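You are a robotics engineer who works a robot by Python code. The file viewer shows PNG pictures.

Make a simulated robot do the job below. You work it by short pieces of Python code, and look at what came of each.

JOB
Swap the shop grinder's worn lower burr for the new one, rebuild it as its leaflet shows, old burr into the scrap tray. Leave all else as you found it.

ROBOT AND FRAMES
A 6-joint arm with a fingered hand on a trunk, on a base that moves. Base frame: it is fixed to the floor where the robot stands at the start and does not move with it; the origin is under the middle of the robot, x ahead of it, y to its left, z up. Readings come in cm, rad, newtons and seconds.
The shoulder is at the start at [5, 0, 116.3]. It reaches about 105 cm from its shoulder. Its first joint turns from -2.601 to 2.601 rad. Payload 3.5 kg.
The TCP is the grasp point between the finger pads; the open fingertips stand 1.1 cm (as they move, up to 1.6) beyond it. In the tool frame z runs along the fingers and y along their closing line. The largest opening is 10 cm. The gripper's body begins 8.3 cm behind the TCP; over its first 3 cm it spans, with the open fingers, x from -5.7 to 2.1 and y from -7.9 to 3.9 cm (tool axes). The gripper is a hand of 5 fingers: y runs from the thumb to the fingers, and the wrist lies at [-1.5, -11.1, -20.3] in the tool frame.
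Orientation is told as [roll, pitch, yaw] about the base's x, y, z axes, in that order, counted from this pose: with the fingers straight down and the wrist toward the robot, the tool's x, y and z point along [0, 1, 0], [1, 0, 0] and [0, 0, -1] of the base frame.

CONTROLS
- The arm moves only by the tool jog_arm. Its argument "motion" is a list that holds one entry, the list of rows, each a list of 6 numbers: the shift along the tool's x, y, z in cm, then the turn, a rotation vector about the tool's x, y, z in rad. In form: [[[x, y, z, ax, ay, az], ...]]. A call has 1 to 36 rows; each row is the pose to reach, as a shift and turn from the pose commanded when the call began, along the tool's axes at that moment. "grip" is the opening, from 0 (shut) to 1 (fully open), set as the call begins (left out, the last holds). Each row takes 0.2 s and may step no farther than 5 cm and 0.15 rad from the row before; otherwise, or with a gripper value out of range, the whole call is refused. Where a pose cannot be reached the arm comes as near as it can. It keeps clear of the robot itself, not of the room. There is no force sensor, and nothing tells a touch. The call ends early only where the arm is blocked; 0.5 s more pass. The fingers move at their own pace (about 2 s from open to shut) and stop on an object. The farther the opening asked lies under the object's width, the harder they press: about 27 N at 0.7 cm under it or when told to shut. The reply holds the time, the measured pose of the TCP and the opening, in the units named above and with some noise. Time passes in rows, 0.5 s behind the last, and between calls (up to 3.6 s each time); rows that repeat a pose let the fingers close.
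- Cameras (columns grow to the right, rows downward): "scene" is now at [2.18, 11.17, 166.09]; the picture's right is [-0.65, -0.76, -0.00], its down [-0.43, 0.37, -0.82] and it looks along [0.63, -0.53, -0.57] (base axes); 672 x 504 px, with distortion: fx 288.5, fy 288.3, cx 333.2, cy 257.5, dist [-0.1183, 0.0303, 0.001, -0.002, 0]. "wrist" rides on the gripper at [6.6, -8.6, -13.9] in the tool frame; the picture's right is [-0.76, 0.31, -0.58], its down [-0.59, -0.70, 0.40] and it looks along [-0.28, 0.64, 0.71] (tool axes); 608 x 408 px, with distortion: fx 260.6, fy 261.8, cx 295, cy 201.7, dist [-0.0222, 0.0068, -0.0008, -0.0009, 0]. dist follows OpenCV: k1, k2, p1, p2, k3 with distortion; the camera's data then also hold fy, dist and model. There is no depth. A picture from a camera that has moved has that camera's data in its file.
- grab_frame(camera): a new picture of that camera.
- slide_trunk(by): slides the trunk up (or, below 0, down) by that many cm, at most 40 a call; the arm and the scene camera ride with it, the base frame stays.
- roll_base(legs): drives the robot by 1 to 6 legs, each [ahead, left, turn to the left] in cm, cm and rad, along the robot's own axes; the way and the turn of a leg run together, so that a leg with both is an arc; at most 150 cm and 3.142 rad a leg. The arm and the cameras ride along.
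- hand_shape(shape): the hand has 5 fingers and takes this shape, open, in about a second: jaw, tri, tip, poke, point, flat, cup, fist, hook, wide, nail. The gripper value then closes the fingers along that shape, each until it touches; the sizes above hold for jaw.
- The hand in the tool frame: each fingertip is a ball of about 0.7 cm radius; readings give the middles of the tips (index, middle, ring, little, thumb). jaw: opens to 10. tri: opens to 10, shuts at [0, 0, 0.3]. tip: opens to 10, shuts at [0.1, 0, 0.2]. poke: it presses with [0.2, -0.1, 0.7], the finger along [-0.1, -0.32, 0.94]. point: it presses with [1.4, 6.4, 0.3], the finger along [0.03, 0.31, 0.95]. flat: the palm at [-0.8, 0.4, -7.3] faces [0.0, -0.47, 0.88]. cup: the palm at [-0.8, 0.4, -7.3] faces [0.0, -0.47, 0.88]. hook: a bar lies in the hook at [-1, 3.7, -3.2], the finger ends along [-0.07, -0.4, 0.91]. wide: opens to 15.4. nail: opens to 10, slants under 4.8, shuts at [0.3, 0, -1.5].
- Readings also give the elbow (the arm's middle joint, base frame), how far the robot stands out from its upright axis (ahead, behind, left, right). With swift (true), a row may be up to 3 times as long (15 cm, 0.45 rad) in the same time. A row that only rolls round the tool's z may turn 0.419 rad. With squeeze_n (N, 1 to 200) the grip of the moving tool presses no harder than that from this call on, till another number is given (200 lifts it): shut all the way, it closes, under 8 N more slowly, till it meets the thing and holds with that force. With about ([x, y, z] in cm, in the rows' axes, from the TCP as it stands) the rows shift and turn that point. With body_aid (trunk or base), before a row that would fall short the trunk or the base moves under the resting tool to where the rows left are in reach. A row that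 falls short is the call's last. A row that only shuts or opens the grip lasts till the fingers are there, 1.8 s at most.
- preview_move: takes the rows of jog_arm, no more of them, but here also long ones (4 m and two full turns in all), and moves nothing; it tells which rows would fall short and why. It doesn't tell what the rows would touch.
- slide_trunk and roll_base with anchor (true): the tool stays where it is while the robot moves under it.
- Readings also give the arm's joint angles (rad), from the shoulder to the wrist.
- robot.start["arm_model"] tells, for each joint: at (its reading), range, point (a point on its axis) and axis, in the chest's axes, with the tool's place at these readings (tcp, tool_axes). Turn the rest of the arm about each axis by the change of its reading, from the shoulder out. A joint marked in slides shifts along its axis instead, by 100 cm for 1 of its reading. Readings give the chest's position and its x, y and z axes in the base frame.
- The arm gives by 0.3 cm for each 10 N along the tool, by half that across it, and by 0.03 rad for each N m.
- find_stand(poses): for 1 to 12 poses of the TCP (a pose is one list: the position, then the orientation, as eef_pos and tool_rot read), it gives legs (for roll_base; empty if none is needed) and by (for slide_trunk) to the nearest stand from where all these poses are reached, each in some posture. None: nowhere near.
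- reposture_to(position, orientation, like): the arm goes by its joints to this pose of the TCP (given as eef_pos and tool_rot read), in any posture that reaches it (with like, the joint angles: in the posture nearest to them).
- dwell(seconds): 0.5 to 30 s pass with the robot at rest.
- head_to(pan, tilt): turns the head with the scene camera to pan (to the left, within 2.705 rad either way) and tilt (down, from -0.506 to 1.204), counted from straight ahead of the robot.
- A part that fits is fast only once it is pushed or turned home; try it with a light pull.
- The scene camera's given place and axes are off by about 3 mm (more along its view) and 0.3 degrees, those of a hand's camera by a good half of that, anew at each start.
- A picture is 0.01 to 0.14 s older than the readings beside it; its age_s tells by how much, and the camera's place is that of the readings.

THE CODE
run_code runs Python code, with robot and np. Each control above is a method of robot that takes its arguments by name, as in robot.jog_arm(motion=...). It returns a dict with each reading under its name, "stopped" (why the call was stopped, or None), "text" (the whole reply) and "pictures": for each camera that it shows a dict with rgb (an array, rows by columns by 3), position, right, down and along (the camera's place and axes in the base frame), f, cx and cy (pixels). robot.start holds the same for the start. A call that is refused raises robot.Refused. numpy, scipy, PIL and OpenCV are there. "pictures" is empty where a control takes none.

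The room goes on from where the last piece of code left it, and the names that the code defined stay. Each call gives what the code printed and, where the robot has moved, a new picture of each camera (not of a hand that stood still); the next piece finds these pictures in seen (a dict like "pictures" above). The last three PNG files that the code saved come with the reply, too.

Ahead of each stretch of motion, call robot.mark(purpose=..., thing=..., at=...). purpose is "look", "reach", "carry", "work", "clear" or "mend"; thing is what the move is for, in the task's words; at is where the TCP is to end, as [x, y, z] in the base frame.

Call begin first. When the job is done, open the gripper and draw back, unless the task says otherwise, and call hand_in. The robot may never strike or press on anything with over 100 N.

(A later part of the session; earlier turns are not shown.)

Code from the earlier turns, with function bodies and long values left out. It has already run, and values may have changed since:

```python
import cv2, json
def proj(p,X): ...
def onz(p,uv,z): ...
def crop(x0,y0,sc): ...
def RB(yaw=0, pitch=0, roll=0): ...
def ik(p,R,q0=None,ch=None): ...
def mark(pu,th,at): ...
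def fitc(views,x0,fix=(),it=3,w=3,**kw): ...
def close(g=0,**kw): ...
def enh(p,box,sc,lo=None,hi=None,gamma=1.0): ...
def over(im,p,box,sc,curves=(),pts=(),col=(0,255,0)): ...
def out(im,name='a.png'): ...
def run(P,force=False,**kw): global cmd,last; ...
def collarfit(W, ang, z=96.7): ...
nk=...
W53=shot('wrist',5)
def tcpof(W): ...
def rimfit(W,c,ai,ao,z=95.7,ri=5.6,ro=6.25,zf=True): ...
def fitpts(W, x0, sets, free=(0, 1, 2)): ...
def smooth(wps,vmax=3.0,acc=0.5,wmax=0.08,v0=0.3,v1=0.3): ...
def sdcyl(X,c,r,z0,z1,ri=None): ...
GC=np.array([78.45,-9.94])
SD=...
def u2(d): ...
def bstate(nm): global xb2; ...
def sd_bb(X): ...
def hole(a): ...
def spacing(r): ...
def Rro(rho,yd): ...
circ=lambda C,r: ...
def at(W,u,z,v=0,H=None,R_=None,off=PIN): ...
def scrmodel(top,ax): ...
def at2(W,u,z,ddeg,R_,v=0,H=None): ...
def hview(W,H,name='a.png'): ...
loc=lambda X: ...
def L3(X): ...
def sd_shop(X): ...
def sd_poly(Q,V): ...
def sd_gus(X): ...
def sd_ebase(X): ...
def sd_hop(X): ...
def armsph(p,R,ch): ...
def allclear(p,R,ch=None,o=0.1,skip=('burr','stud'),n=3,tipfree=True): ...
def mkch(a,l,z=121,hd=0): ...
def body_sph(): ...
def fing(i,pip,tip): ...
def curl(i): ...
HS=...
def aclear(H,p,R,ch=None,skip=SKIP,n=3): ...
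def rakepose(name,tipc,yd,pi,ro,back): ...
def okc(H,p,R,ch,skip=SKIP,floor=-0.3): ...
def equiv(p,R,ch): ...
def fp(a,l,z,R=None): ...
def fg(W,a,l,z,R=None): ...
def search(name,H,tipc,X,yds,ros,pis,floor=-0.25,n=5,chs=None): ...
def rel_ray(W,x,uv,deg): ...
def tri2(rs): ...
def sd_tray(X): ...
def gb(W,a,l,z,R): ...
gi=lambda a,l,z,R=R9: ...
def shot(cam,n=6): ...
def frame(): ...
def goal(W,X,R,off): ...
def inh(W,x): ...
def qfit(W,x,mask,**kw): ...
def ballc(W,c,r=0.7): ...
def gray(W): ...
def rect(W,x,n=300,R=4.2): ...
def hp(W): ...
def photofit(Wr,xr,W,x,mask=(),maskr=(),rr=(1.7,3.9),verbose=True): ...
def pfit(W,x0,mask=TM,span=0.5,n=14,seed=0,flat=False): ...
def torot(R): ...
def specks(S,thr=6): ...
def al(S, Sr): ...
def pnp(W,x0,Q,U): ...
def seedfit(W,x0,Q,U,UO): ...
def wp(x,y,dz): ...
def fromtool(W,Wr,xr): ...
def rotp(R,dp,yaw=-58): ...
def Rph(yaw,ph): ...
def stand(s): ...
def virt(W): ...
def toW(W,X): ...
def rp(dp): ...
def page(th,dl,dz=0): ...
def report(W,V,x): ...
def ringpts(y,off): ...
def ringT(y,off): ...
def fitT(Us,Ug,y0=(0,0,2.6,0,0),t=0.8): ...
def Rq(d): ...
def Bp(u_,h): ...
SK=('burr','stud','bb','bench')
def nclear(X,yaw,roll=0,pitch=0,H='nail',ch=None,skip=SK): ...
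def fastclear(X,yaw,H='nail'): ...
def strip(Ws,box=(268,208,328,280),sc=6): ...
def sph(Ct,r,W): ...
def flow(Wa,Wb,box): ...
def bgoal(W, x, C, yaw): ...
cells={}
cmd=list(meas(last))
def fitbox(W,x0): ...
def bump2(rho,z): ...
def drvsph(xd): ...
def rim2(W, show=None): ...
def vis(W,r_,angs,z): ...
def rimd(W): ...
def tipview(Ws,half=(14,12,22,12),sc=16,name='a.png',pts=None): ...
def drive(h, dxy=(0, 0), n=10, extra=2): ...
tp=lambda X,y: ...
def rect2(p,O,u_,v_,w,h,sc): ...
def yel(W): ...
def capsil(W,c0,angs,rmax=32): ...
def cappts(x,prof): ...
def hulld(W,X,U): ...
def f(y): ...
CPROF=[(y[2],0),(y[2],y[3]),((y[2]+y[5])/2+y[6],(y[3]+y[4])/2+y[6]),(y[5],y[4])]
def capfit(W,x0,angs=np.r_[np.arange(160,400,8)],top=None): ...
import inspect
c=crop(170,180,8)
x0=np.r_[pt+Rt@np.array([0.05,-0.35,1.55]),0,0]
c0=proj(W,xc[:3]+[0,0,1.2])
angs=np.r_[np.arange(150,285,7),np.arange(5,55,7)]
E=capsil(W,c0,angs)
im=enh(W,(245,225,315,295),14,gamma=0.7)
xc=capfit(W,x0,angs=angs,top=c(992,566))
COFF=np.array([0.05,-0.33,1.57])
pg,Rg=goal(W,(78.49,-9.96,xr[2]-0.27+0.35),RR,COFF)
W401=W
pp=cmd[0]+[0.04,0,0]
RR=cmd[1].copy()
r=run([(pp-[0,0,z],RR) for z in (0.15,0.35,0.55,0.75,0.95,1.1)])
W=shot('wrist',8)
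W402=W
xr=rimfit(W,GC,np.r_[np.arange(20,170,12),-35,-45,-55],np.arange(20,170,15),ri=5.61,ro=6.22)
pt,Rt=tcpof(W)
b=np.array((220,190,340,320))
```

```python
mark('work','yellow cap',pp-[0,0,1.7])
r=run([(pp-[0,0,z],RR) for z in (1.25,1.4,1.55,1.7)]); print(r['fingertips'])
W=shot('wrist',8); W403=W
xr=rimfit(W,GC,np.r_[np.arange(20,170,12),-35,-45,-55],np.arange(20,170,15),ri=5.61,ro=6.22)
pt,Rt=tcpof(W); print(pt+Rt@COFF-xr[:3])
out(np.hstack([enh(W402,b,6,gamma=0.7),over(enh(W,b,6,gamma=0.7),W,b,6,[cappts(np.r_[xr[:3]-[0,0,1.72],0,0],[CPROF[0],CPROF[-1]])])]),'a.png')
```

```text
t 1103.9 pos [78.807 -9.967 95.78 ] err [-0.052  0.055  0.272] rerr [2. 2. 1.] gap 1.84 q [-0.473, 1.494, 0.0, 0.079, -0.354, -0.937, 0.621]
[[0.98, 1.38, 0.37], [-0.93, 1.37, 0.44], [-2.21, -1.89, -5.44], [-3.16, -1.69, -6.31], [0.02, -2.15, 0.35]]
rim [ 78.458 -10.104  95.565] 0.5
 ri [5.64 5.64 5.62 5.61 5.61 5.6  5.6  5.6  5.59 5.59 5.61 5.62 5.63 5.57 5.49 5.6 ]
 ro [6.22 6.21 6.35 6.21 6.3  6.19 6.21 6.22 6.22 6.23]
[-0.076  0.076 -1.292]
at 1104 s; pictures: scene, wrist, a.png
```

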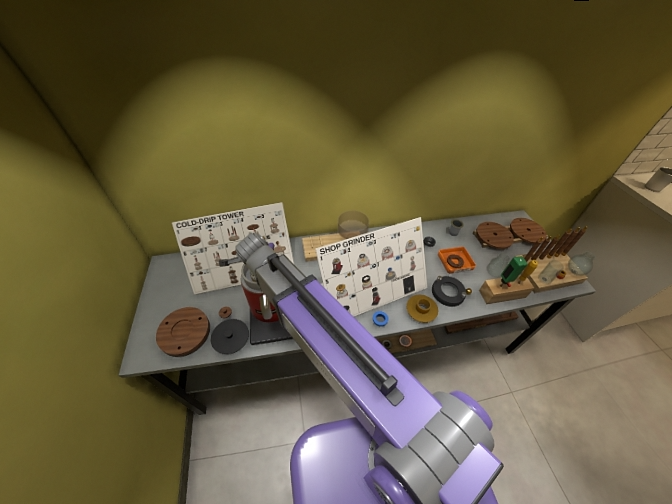

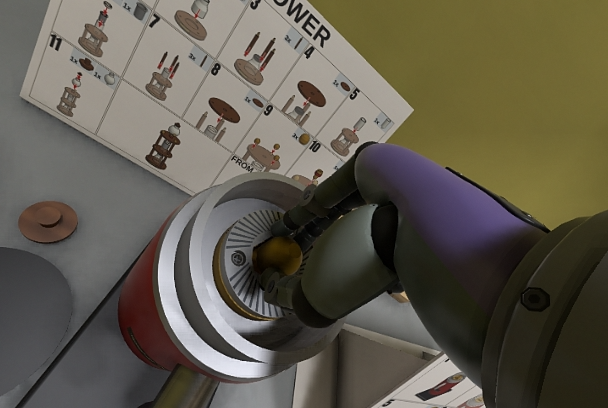

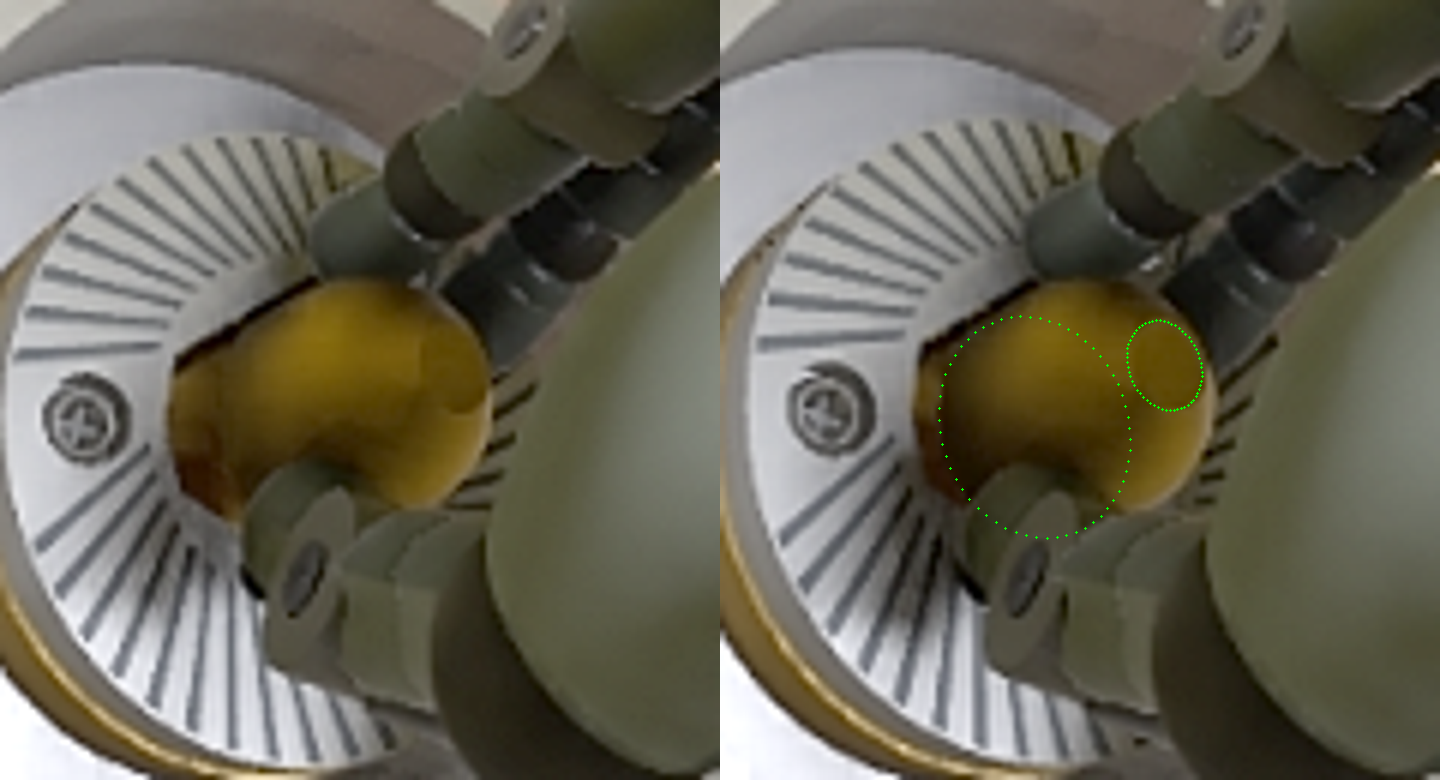

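```python
pcap=cmd[0].copy()
ptop=np.array([pcap[0]-0.3,pcap[1],0])
mark('work','yellow cap',ptop+[0,0,96.75])
r=run([(pcap+[0,0,0.2],RR)]*2+[(pcap+[-0.05,0,0.6],RR),(pcap+[-0.1,0,1.3],RR),(pcap+[-0.2,0,2.1],RR),(ptop+[0,0,98.2],RR)],grip=0.38)
r=run([(ptop+[0,0,98.3],RR)],grip=0,squeeze_n=200); r=close(0) if r['finger_gap']>0.3 else r
print(r['fingertips'])
W=shot('wrist',8); W404=W
xr=rimfit(W,GC,np.r_[np.arange(20,170,12),-35,-45,-55],np.arange(20,170,15),ri=5.61,ro=6.22)
pt,Rt=tcpof(W); print(pt-xr[:3])
b=np.array((210,190,330,320))
out(over(enh(W,b,8,gamma=0.7),W,b,8,[cappts(np.r_[xr[:3]-[0,0,1.72],0,0],CPROF)]),'a.png')
```

```text
t 1105.6 pos [ 78.659 -10.031  98.29 ] err [ 0.101 -0.009  0.09 ] rerr [1. 2. 1.] gap 4.0 q [-0.475, 1.539, 0.0, 0.075, -0.346, -0.981, 0.607]
t 1108.2 pos [78.54  -9.806 98.3  ] err [-0.018  0.216  0.   ] rerr [1. 2. 1.] gap 0.03 q [-0.475, 1.541, 0.0, 0.075, -0.346, -0.983, 0.607]
[[0.77, 1.09, 0.33], [-0.87, 0.42, 0.32], [-2.3, -1.71, -4.15], [-3.3, -1.46, -4.9], [0.01, -0.65, 0.26]]
rim [78.56  -9.902 95.661] 0.36
 ri [5.6  5.66 5.61 5.6  5.6  5.6  5.62 5.62 5.62 5.61 5.6  5.61 5.57 5.47 5.6  5.71]
 ro [6.21 6.24 6.24 6.21 6.22 6.18 6.22 6.23 6.23 6.23]
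[0.052 0.038 2.902]
at 1108 s; pictures: scene, wrist, a.png
```

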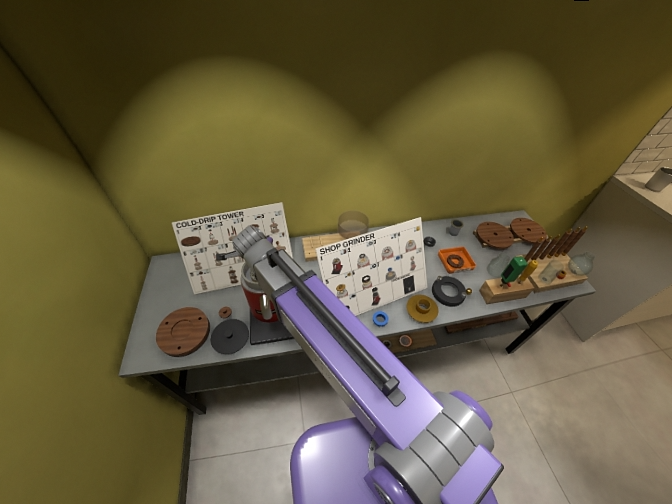

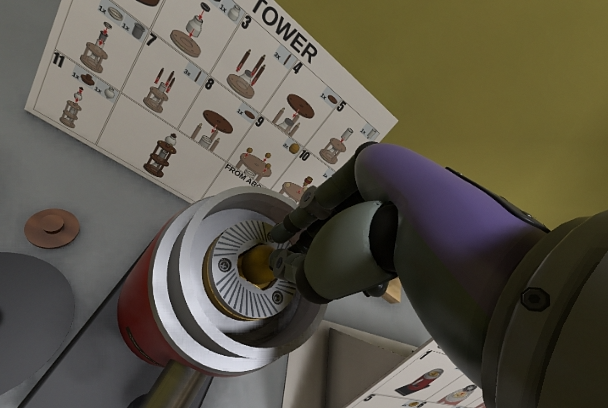

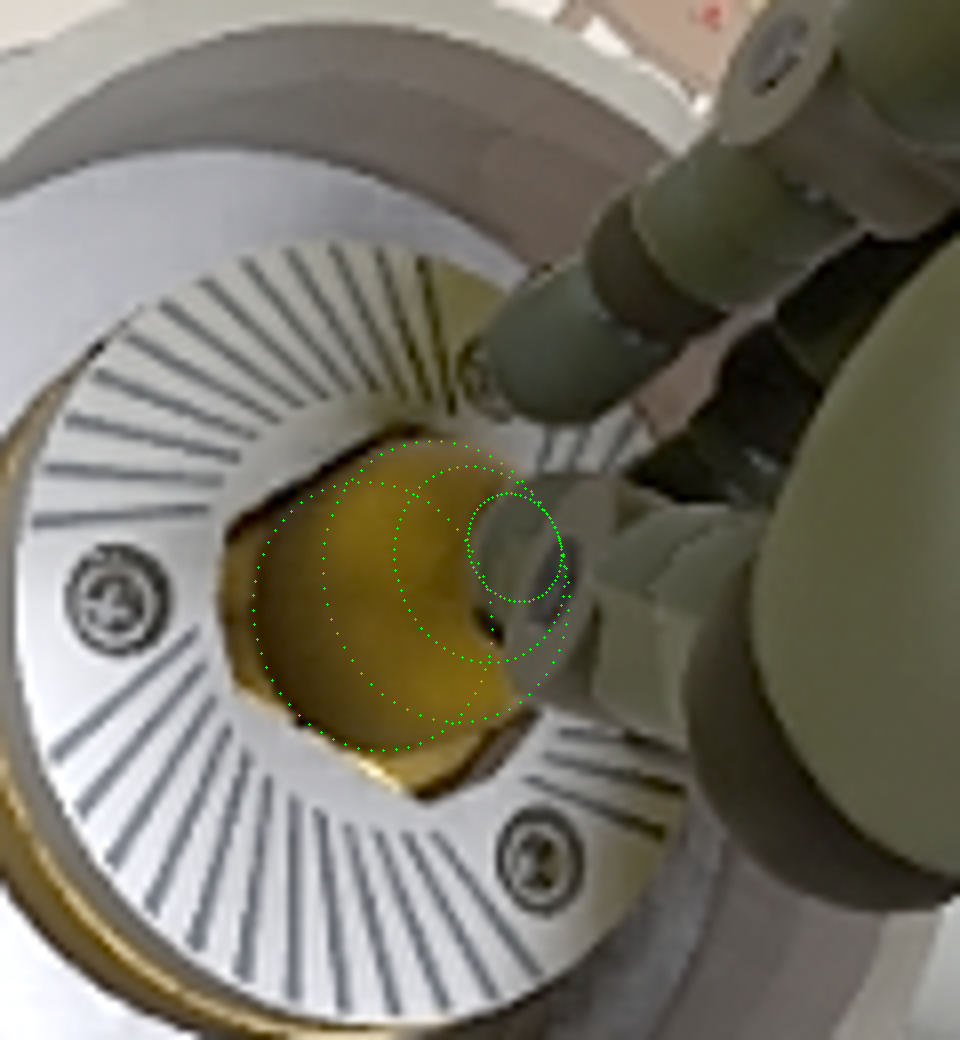

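```python
ptop=cmd[0]*[1,1,0]+[-0.25,-0.02,0]
r=run([(ptop+[0,0,z],RR) for z in (97.9,97.55,97.3,97.1,96.9,96.75,96.65,96.65)]); print(r['fingertips'])
W=shot('wrist',8); W405=W
xr=rimfit(W,GC,np.r_[np.arange(20,170,12),-35,-45,-55],np.arange(20,170,15),ri=5.61,ro=6.22)
pt,Rt=tcpof(W); print(pt-xr[:3])
out(over(enh(W,b,8,gamma=0.7),W,b,8,[cappts(np.r_[xr[:3]-[0,0,1.72],0,0],CPROF)]),'a.png')
```

```text
t 1109.9 pos [ 78.346 -10.207  97.55 ] err [ 0.038 -0.165  0.9  ] rerr [ 1. -7.  0.] gap 0.03 q [-0.475, 1.524, 0.0, 0.073, -0.356, -0.962, 0.616]
[[0.87, 0.61, 0.22], [-0.87, 0.42, 0.32], [-2.28, -1.75, -4.49], [-3.3, -1.66, -5.18], [0.08, -0.36, 0.15]]
rim [ 78.535 -10.006  95.617] 0.42
 ri [5.57 5.6  5.6  5.64 5.61 5.62 5.61 5.6  5.6  5.55 5.62 5.62 5.61 5.64 5.54 5.64]
 ro [6.19 6.33 6.21 6.21 6.3  6.2  6.23 6.23 6.21 6.22]
[-0.164 -0.212  2.086]
at 1110 s; pictures: scene, wrist, a.png
```

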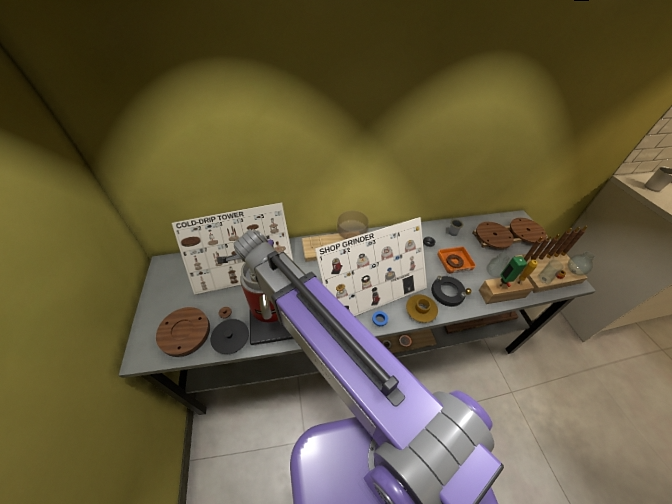

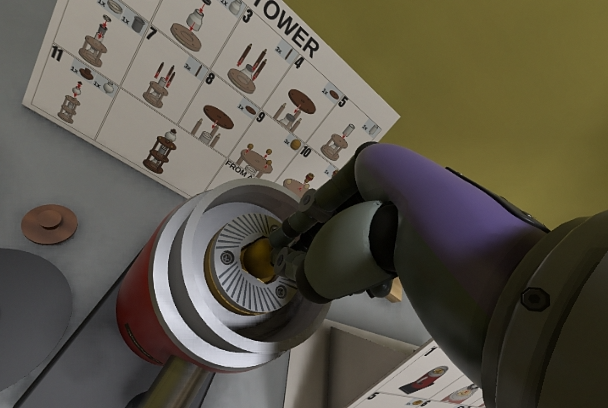

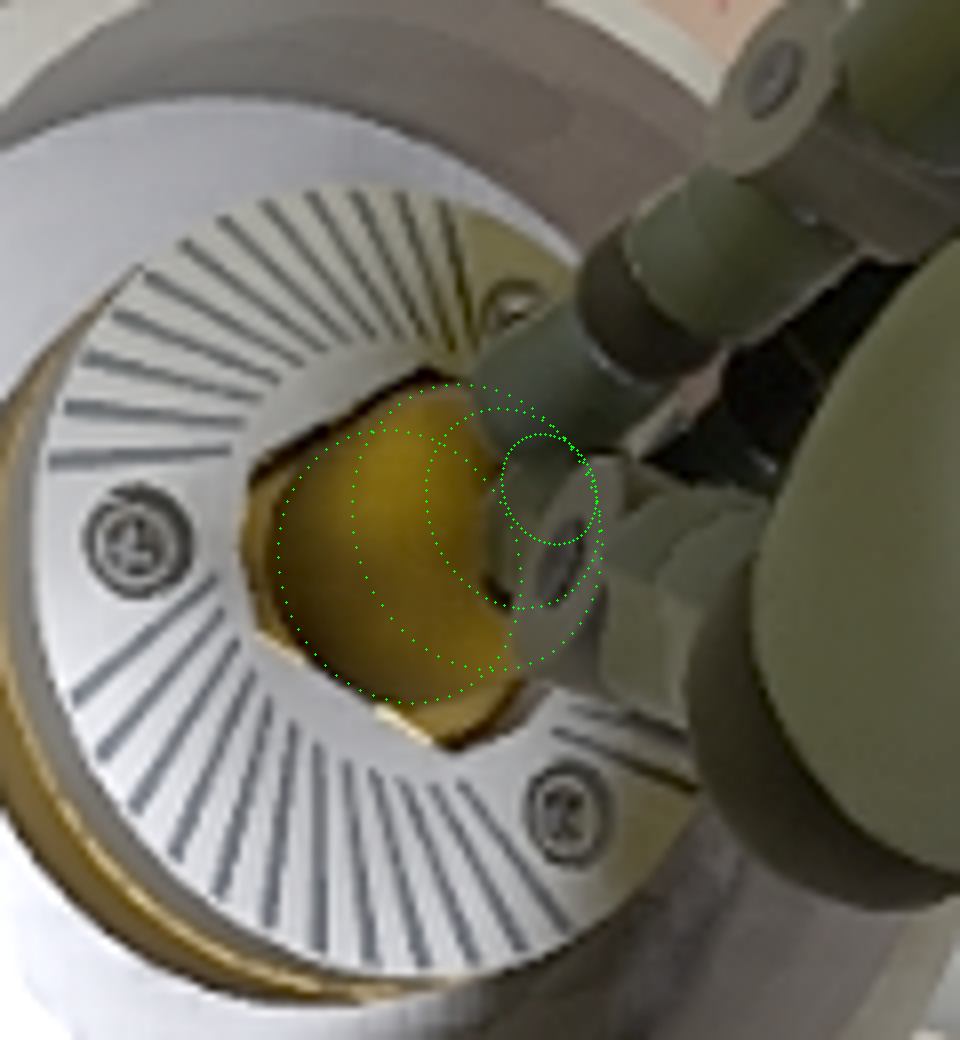

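```python
r=run([(ptop+[0,0,z],RR) for z in (97.2,97.8)])
pgr=np.array([pcap[0]-0.1,pcap[1],95.85])
mark('reach','yellow cap',pgr)
r=run([(ptop+[0.1,0,97.95],RR),(ptop+[0.25,0,98.0],RR),(pgr+[0,0,2.0],RR),(pgr+[0,0,1.7],RR),(pgr+[0,0,1.2],RR),(pgr+[0,0,0.7],RR),(pgr+[0,0,0.3],RR),(pgr,RR)],grip=0.36)
W406=shot('wrist',8)
r=close(0,squeeze_n=2.5)
W407=shot('wrist',8)
mark('work','yellow cap',pgr+[0,0,0.6])
r=run([(pgr+[0,0,z],RR) for z in (0.15,0.3,0.45,0.6)]); print(r['fingertips'])
W408=shot('wrist',8)
ims=[]
for W in (W406,W407,W408):
    xr=rimfit(W,GC,np.r_[np.arange(20,170,12),-35,-45,-55],np.arange(20,170,15),ri=5.61,ro=6.22)
    pt,Rt=tcpof(W); print(pt-xr[:3])
    b=np.array((235,215,315,305))
    ims.append(over(enh(W,b,6,gamma=0.7),W,b,6,[cappts(np.r_[xr[:3]-[0,0,1.72],0,0],[CPROF[0],CPROF[-1]])]))
out(np.hstack(ims),'a.png')
```

```text
t 1110.8 pos [ 78.503 -10.067  97.76 ] err [ 0.194 -0.025 -0.04 ] rerr [-1. -2.  1.] gap 0.03 q [-0.476, 1.531, 0.0, 0.073, -0.353, -0.972, 0.613]
t 1112.8 pos [78.819 -9.973 95.85 ] err [0.061 0.049 0.   ] rerr [1. 0. 1.] gap 3.49 q [-0.473, 1.496, 0.0, 0.079, -0.354, -0.937, 0.621]
t 1114.2 pos [78.825 -9.993 95.86 ] err [0.067 0.029 0.01 ] rerr [1. 0. 1.] gap 1.97 q [-0.473, 1.496, 0.0, 0.079, -0.356, -0.939, 0.621]
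tips [[0.97, 1.54, 0.41], [-0.92, 1.34, 0.36], [-2.31, -1.72, -4.28], [-3.3, -1.64, -5.1], [0.04, -2.31, 0.28]]
t 1115.4 pos [ 78.82  -10.046  96.36 ] err [ 0.062 -0.024 -0.09 ] rerr [1. 0. 1.] gap 1.96 q [-0.473, 1.506, 0.0, 0.077, -0.353, -0.948, 0.618]
[[0.9, 1.23, 0.22], [-0.84, 1.18, 0.42], [-2.34, -1.78, -4.62], [-3.13, -1.75, -5.4], [0.01, -2.06, 0.28]]
rim [ 78.39  -10.102  95.614] 0.48
 ri [5.6  5.6  5.62 5.61 5.61 5.61 5.61 5.61 5.6  5.62 5.61 5.61 5.64 5.68 5.59 5.57]
 ro [6.2  6.22 6.38 6.21 6.28 6.19 6.22 6.22 6.21 6.21]
[ 0.32  -0.017  0.272]
rim [ 78.41  -10.101  95.606] 0.52
 ri [5.58 5.59 5.59 5.61 5.61 5.6  5.61 5.62 5.62 5.62 5.58 5.61 5.57 5.57 5.67 5.7 ]
 ro [6.17 6.2  6.36 6.21 6.3  6.21 6.22 6.22 6.23 6.23]
[ 0.312 -0.03   0.293]
rim [78.469 -9.923 95.668] 0.37
 ri [5.59 5.61 5.59 5.6  5.61 5.62 5.56 5.62 5.62 5.61 5.63 5.6  5.6  5.54 5.64 5.7 ]
 ro [6.18 6.23 6.32 6.23 6.22 6.21 6.23 6.22 6.23 6.21]
[ 0.355 -0.022  0.767]
at 1115 s; pictures: scene, wrist, a.png
```

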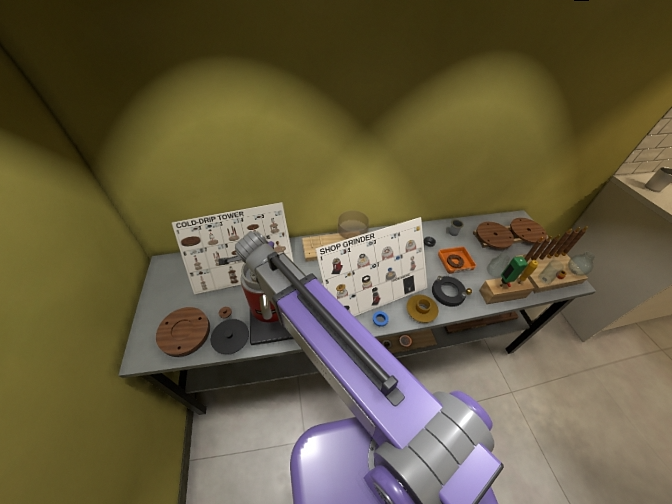

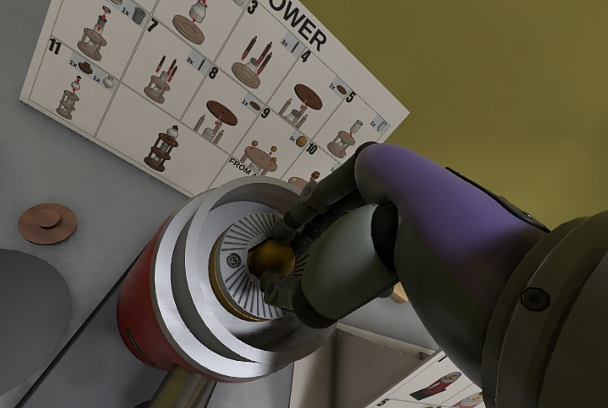

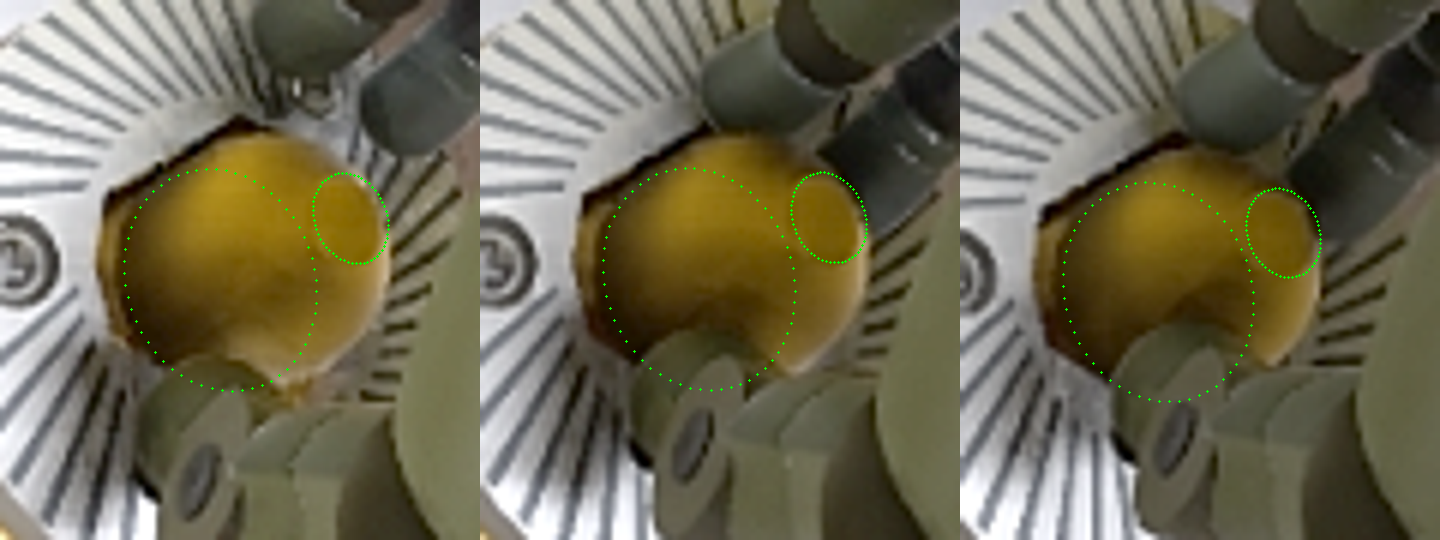

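```python
ims=[]
for W in (W53,W407):
    try: xr=rimfit(W,GC,np.r_[np.arange(20,170,12),-35,-45,-55],np.arange(20,170,15),ri=5.61,ro=6.22)
    except Exception as e: print(e); continue
    pt,Rt=tcpof(W); print(pt-xr[:3])
    u=proj(W,xr[:3]).astype(int); b=np.array((u[0]-45,u[1]-40,u[0]+35,u[1]+50))
    ims.append(over(enh(W,b,8,gamma=0.7),W,b,8,[cappts(np.r_[xr[:3]-[0,0,1.72],0,0],[CPROF[0],CPROF[-1]])]))
out(np.hstack(ims),'a.png')
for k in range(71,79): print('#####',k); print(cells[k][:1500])
S=shot('scene',10); S219=S
out(enh(S,(360,260,490,340),9),'b.png')
```

```text
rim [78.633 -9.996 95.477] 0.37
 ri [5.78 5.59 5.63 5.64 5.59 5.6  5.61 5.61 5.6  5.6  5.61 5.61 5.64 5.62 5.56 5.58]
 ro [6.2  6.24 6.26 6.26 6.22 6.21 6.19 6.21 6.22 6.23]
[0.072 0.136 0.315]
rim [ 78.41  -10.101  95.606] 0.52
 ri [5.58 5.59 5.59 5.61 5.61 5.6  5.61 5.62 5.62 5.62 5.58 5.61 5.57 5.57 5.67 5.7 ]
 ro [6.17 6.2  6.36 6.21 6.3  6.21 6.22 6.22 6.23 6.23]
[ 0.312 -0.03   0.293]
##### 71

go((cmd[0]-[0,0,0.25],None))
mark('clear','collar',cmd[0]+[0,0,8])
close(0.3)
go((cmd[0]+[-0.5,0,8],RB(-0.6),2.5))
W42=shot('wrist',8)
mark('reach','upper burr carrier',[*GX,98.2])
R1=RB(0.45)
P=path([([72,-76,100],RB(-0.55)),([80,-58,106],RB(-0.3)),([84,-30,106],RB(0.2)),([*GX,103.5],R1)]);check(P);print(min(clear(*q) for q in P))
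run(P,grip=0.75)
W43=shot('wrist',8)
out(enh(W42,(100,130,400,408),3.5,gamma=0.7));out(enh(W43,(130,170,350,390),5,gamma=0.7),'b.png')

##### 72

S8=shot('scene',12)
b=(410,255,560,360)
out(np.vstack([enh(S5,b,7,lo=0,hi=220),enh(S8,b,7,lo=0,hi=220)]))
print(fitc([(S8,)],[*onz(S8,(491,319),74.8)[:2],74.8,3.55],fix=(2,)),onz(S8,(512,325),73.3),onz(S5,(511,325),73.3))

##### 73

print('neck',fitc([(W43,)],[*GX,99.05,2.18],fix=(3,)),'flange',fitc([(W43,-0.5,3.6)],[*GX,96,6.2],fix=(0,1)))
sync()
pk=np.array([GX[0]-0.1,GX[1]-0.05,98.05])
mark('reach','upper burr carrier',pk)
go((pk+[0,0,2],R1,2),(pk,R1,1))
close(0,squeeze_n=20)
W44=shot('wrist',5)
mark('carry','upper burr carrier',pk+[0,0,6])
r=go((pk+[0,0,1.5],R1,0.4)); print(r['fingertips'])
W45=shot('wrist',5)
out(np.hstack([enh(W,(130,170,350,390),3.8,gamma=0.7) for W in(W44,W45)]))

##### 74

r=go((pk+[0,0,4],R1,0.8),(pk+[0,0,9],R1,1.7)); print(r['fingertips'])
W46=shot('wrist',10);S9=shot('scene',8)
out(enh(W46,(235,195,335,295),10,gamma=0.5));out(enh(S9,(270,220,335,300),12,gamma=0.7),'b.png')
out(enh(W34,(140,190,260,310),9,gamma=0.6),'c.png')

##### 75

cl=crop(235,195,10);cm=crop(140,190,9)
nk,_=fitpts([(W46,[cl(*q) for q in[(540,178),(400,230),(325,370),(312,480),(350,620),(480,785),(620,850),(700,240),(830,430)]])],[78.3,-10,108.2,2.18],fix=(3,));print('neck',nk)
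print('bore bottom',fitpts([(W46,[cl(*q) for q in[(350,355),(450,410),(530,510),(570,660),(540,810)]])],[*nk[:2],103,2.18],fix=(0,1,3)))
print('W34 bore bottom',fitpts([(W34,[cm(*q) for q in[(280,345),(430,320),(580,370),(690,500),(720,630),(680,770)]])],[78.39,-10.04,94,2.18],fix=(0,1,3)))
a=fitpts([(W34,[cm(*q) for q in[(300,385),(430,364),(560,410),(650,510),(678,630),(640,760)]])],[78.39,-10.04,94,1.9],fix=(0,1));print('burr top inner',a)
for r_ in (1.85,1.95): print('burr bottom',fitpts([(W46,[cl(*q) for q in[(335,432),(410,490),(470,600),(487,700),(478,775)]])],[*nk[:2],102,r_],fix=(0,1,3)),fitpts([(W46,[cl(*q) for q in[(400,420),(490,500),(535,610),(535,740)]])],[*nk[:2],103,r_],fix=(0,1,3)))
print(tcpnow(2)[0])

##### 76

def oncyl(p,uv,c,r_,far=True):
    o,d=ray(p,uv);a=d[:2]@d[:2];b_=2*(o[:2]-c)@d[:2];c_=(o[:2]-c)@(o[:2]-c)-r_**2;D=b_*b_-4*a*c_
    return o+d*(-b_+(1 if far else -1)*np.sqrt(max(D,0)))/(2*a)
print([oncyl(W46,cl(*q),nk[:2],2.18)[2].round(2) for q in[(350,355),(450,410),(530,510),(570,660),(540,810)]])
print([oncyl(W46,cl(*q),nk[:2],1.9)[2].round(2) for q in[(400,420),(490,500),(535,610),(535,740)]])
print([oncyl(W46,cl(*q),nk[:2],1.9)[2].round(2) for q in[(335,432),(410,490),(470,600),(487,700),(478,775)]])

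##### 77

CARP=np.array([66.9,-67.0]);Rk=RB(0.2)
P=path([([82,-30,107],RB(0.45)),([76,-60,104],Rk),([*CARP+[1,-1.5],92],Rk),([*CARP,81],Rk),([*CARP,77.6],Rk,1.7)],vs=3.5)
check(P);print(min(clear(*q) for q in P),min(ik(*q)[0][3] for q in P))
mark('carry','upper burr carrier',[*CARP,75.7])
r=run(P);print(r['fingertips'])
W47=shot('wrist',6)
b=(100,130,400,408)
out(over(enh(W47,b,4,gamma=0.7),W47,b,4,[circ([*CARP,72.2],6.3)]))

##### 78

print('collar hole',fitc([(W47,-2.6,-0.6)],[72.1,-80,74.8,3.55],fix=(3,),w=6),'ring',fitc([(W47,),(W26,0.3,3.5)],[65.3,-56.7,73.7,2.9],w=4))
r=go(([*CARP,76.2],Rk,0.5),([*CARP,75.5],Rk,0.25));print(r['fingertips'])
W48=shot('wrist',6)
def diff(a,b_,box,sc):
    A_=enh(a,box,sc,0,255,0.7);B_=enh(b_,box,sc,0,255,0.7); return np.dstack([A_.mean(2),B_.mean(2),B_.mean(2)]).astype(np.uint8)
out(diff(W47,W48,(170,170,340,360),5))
at 1115 s; pictures: a.png, b.png
```

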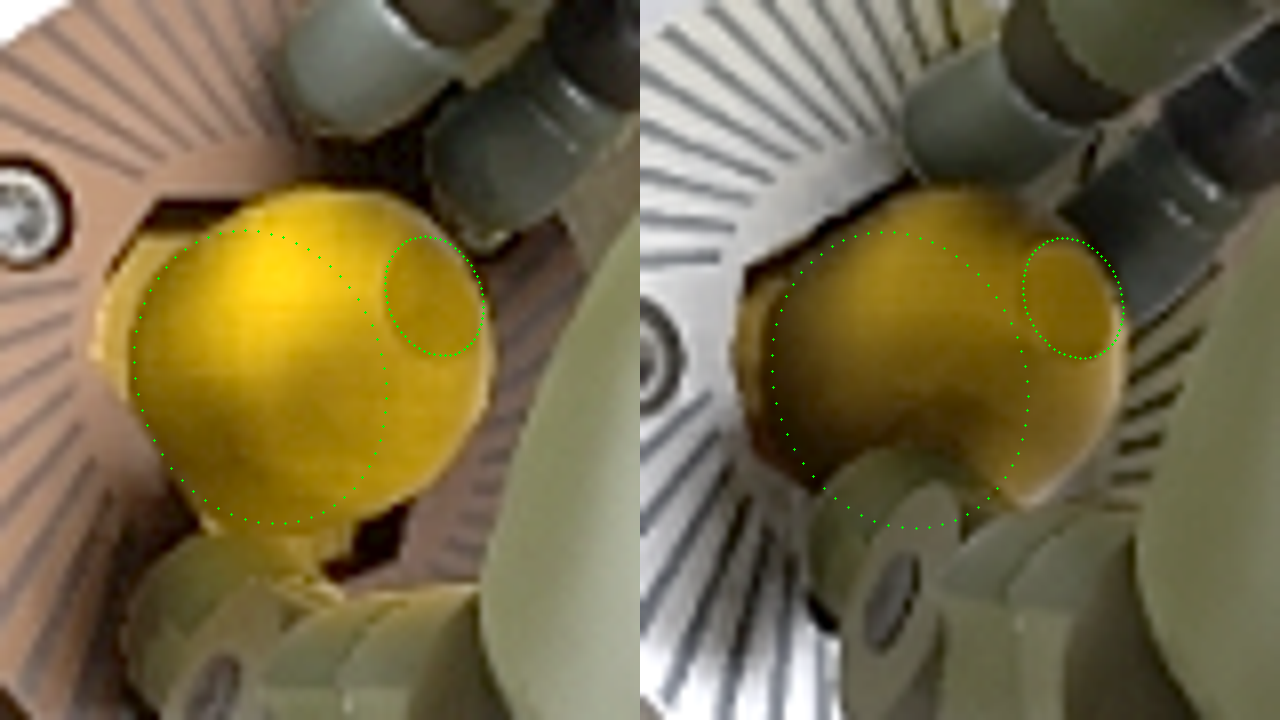

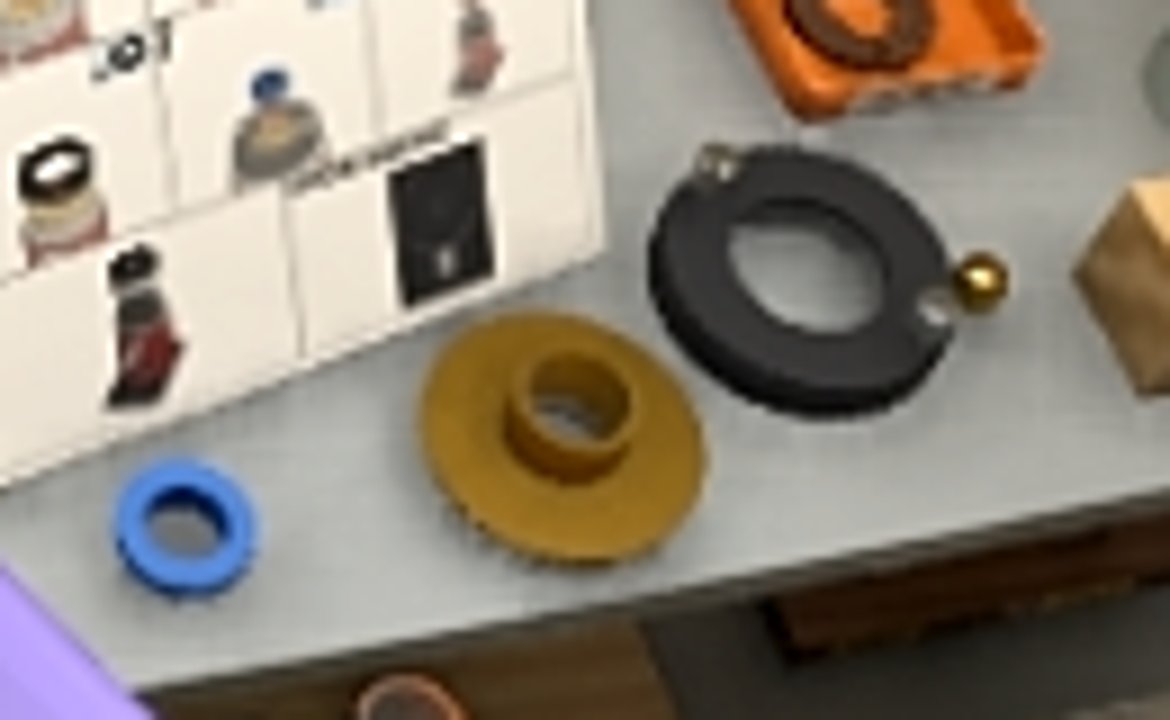

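```python
c=crop(360,260,9)
print('neck',onz(S,c(573,396),76.47),'ring',onz(S,c(186,519),73.9),'collar',onz(S,c(806,265),74.7),'posts',onz(S,c(716,155),77.4),onz(S,c(940,305),77.4),'ball',onz(S,c(980,281),73.3))
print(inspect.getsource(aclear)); print(SD.keys()); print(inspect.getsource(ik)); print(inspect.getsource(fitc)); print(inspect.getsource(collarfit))
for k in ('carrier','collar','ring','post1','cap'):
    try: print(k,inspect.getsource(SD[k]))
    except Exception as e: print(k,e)
```

```text
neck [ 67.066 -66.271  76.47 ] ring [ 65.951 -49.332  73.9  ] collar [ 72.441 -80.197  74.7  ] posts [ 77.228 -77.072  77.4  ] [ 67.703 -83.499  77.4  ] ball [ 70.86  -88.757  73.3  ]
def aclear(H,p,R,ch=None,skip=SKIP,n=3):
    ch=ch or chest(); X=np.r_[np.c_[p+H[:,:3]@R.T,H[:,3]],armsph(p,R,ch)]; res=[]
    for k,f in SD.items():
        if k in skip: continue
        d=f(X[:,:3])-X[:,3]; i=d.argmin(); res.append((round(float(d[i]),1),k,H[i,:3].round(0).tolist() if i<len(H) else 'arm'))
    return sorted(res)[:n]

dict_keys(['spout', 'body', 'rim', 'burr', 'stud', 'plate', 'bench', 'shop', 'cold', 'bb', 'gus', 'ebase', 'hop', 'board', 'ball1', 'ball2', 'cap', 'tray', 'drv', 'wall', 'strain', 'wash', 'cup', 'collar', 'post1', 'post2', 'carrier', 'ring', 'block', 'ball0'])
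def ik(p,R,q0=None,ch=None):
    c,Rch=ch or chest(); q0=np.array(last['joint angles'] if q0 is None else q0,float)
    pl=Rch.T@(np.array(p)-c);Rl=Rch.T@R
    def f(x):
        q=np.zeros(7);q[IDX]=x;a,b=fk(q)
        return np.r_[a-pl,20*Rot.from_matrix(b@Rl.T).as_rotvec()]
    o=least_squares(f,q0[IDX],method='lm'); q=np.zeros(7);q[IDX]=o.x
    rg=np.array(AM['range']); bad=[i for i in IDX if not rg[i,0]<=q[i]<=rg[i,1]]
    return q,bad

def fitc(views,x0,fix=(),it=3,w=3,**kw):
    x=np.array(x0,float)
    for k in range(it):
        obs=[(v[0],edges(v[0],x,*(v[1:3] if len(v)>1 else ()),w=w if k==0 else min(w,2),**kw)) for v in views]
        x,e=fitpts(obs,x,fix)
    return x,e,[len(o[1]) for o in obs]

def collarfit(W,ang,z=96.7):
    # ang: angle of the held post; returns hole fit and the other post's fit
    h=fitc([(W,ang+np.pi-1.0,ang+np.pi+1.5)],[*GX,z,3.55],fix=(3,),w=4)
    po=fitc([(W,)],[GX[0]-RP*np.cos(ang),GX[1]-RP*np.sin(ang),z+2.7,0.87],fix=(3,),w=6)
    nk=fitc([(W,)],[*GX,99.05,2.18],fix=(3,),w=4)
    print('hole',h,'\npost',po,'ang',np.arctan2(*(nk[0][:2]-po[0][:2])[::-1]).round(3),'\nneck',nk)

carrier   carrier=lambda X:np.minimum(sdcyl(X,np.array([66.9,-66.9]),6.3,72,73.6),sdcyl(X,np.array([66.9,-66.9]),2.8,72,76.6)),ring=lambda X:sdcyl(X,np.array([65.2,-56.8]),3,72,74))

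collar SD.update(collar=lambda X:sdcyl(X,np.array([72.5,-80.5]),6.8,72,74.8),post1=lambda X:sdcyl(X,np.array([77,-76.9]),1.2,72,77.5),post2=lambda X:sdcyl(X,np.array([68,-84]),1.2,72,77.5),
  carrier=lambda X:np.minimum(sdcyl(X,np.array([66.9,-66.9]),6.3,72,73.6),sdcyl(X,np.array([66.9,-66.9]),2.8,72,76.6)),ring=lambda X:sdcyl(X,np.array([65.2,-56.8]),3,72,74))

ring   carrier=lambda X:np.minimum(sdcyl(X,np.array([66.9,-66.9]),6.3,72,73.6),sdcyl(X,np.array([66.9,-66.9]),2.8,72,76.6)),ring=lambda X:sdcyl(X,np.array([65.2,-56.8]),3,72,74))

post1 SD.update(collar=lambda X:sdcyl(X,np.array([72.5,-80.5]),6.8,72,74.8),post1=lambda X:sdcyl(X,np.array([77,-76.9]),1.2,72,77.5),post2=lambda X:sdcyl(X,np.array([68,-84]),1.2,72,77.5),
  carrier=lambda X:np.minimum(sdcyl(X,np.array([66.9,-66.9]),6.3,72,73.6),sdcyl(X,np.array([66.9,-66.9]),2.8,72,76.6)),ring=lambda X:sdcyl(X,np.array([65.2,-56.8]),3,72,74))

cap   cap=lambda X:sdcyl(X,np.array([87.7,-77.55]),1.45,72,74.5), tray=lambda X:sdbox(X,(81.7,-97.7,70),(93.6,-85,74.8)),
at 1115 s; pictures: none, as the robot has not moved
```

```python
SD['ring']=lambda X:sdcyl(X,np.array([65.8,-49.3]),3,72,74)
SD.pop('cap',None)
Rk=RB(0.2); CARP=np.array([67.0,-66.5])
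p0=cmd[0].copy()
P=[(p0+[0,0,0.05],RR)]+smooth([(p0+[0,0,2.5],RR),((80,-13,103),RR),((82.5,-30,105.5),RB(0.0)),((80,-48,105),RB(0.0)),((73,-62,100),RB(0.1)),((67.5,-66.8,90),Rk),((*CARP,81),Rk)],vmax=3.8,acc=0.6,v0=0.6,v1=0.6)
print(len(P))
q=None
for i,(p,R) in enumerate(P):
    q,bad=ik(p,R,q)
    if i%2==0: print(i,p.round(1),q.round(2),bad,aclear(HS['tri'],p,R,skip=SK,n=2))
```

```text
28
0 [ 78.8 -10.   96.5] [-0.47  1.51  0.    0.08 -0.35 -0.95  0.62] [] [(-0.3, 'rim', [-1.0, 6.0, 0.0]), (2.7, 'body', [0.0, -6.0, 0.0])]
2 [ 78.8 -10.   98.7] [-0.47  1.55  0.    0.08 -0.34 -0.99  0.6 ] [] [(2.0, 'rim', [0.0, -6.0, 0.0]), (5.0, 'body', [0.0, -6.0, 0.0])]
4 [ 79.7 -12.1 102.4] [-0.43  1.62  0.    0.07 -0.31 -1.04  0.53] [] [(5.7, 'rim', [0.0, -6.0, 0.0]), (8.7, 'body', [0.0, -6.0, 0.0])]
6 [ 81.2 -18.3 104.4] [-0.32  1.65  0.    0.07 -0.23 -1.04  0.39] [] [(8.0, 'rim', [0.0, -6.0, 0.0]), (10.7, 'body', [0.0, -6.0, 0.0])]
8 [ 82.3 -25.5 105.3] [-0.18  1.67  0.    0.06 -0.14 -1.04  0.23] [] [(7.8, 'shop', [0.0, -6.0, 0.0]), (11.6, 'body', [0.0, -6.0, 0.0])]
10 [ 82.4 -32.8 105.5] [-0.05  1.68  0.    0.05 -0.04 -1.03  0.08] [] [(7.6, 'shop', [-1.0, 6.0, 0.0]), (12.4, 'gus', [0.0, -6.0, 0.0])]
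12 [ 81.6 -40.1 105.3] [ 0.09  1.67  0.    0.04  0.05 -1.03 -0.09] [] [(6.2, 'shop', [-1.0, 6.0, 0.0]), (12.4, 'gus', [0.0, -6.0, 0.0])]
14 [ 80.2 -47.3 105. ] [ 0.23  1.67  0.    0.04  0.15 -1.04 -0.25] [] [(5.4, 'shop', [-1.0, 6.0, 0.0]), (15.6, 'gus', [1.0, 6.0, 0.0])]
16 [ 77.8 -54.1 103.9] [ 0.38  1.65  0.    0.04  0.28 -1.06 -0.46] [] [(5.6, 'shop', [-1.0, 6.0, 0.0]), (12.1, 'gus', [-1.0, 6.0, 0.0])]
18 [ 74.4 -60.1 101.4] [ 0.52  1.6   0.    0.03  0.39 -1.07 -0.68] [] [(7.9, 'shop', [-1.0, 6.0, 0.0]), (9.2, 'gus', [-1.0, 6.0, 0.0])]
20 [ 70.6 -64.5  97. ] [ 0.64  1.51  0.    0.03  0.5  -1.07 -0.91] [] [(9.7, 'shop', [-1.0, 6.0, 0.0]), (9.8, 'gus', [-1.0, 6.0, 0.0])]
22 [ 67.6 -66.8  90.9] [ 0.72  1.39  0.    0.03  0.58 -1.03 -1.11] [] [(9.5, 'shop', [-1.0, 6.0, 0.0]), (9.6, 'gus', [-1.0, 6.0, 0.0])]
24 [ 67.1 -66.8  85.2] [ 0.73  1.28  0.    0.04  0.63 -0.95 -1.2 ] [] [(7.1, 'shop', [-1.0, 6.0, 0.0]), (7.3, 'gus', [-1.0, 6.0, 0.0])]
26 [ 67.  -66.6  81.9] [ 0.73  1.22  0.    0.05  0.65 -0.9  -1.24] [] [(4.9, 'carrier', [0.0, -6.0, 0.0]), (5.5, 'shop', [-1.0, 6.0, 0.0])]
at 1115 s; pictures: none, as the robot has not moved
```

```python
mark('reach','upper burr carrier',(*CARP,75.4))
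r=run(P,grip=0.75,squeeze_n=20)
W=shot('wrist',8); W409=W
nk=fitc([(W,)],[*CARP,76.47,2.18],fix=(3,),w=5); print('neck',nk)
S=shot('scene',8); S220=S
b=np.array((100,130,400,408))
out(over(enh(W,b,4,gamma=0.7),W,b,4,[circ(nk[0][:3],2.18),circ(nk[0][:3],2.7),circ(nk[0][:3]-[0,0,3.15],6.26)]),'a.png')
out(enh(S,(235,240,295,300),12),'b.png')
```

```text
t 1123.6 pos [ 66.995 -66.49   81.05 ] err [-0.005  0.01   0.05 ] rerr [-4.  0. -3.] gap 7.45 q [0.724, 1.206, 0.0, 0.052, 0.654, -0.883, -1.246]
Traceback (most recent call last):
  File "code687", line 4, in <module>
    nk=fitc([(W,)],[*CARP,76.47,2.18],fix=(3,),w=5); print('neck',nk)
  File "code12", line 34, in fitc
    obs=[(v[0],edges(v[0],x,*(v[1:3] if len(v)>1 else ()),w=w if k==0 else min(w,2),**kw)) for v in views]
               ~~~~~^^^^^^^^^^^^^^^^^^^^^^^^^^^^^^^^^^^^^^^^^^^^^^^^^^^^^^^^^^^^^^^^^^^^^
  File "code12", line 20, in edges
    U=proj(p,circ(x[:3],x[3],n,a0,a1));U2=proj(p,circ(x[:3],x[3]*1.02,n,a0,a1))
             ~~~~^^^^^^^^^^^^^^^^^^^^
TypeError: <lambda>() takes 2 positional arguments but 5 were given
at 1124 s; pictures: scene, wrist
```

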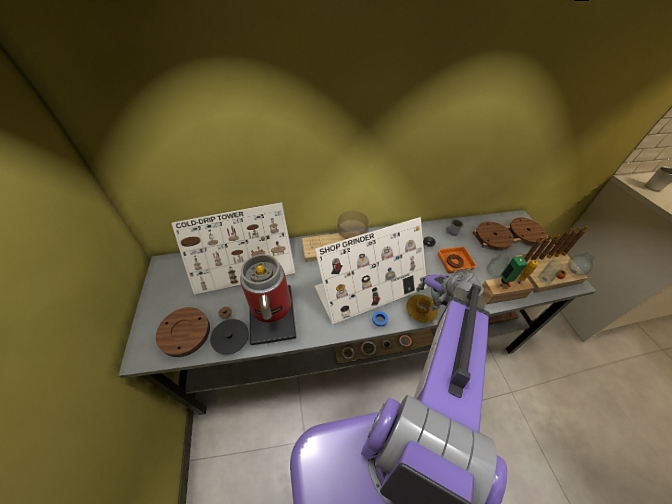

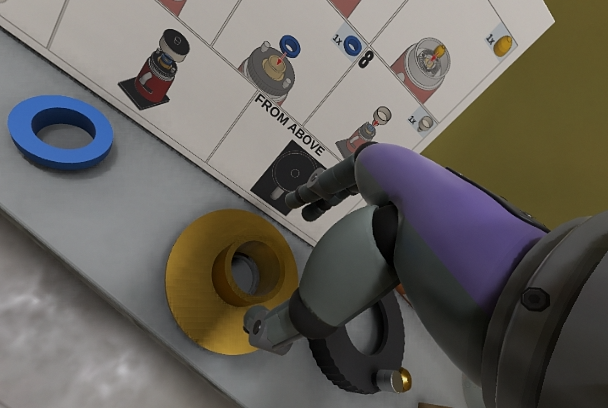

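```python
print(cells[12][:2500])
def circ(c,r,n=60,a0=0,a1=2*np.pi):
    a=np.linspace(a0,a1,n); return np.array(c[:3],float)+np.c_[r*np.cos(a),r*np.sin(a),0*a]
nk=fitc([(W,)],[*CARP,76.47,2.18],fix=(3,),w=5); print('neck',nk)
S=shot('scene',8); S220=S
b=np.array((140,180,340,380))
out(over(enh(W,b,5,gamma=0.7),W,b,5,[circ(nk[0][:3],2.18),circ(nk[0][:3],2.7),circ(nk[0][:3]-[0,0,3.15],6.26)]),'a.png')
out(enh(S,(230,245,295,305),12),'b.png')
```

```text
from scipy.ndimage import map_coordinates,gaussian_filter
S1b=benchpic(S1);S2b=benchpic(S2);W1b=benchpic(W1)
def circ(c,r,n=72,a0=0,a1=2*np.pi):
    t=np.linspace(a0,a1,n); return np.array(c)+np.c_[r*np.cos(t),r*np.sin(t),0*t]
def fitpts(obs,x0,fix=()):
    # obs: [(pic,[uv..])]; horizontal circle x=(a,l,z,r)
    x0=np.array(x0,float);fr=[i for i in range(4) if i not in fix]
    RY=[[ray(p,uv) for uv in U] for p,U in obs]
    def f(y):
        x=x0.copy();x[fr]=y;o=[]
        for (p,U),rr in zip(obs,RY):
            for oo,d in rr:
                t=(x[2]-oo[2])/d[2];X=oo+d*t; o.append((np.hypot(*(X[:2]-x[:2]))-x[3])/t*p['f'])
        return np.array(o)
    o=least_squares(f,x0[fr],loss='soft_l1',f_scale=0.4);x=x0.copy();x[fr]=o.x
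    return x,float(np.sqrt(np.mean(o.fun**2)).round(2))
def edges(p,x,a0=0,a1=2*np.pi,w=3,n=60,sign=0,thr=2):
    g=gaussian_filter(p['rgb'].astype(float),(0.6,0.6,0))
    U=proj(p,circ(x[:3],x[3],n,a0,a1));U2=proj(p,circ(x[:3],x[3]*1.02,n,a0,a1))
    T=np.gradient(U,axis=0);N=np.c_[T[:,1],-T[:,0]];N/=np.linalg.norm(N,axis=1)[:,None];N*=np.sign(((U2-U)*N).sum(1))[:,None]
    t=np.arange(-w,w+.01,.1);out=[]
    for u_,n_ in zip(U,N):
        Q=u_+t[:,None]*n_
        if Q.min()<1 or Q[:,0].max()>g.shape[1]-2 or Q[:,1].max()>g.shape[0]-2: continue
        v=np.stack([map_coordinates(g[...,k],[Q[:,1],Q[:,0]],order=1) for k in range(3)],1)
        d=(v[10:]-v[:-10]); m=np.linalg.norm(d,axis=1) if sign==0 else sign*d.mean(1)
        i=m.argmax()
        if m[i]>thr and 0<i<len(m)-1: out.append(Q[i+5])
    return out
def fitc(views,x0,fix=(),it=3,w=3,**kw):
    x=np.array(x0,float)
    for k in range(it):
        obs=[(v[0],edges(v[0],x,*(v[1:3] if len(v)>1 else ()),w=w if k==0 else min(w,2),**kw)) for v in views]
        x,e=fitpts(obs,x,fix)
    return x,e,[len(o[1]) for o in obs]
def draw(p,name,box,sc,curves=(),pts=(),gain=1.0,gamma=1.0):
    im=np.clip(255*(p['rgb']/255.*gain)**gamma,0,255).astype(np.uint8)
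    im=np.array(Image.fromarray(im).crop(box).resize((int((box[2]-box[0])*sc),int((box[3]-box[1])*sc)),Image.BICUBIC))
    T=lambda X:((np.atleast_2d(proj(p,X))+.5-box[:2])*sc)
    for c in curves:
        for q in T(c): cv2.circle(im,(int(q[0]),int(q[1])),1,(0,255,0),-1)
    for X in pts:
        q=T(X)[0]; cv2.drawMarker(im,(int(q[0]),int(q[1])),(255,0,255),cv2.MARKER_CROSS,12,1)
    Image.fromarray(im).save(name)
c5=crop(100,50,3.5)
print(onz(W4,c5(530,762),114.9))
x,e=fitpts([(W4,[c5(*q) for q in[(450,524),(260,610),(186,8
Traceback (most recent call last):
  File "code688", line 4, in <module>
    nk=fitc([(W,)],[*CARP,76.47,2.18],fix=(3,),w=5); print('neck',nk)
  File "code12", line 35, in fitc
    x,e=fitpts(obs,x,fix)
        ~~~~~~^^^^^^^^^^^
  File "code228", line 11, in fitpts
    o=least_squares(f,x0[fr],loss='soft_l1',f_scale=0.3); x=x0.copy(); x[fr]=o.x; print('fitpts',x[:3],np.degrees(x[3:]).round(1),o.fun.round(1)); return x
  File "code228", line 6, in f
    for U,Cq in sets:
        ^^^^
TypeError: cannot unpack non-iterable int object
at 1124 s; pictures: none, as the robot has not moved
```

```python
fitpts_new=fitpts
src=cells[12]; exec(src[src.index('def circ'):src.index('def draw')])
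nk=fitc([(W,)],[*CARP,76.47,2.18],fix=(3,),w=5); print('neck',nk)
S=shot('scene',8); S220=S
b=np.array((140,180,340,380))
out(over(enh(W,b,5,gamma=0.7),W,b,5,[circ(nk[0][:3],2.18),circ(nk[0][:3],2.7),circ(nk[0][:3]-[0,0,3.15],6.26)]),'a.png')
out(enh(S,(230,245,295,305),12),'b.png')
print(tcpof(W)[0])
```

```text
neck (array([ 66.967, -66.839,  76.379,   2.18 ]), 0.24, [60])
[ 66.998 -66.689  81.118]
at 1124 s; pictures: a.png, b.png
```

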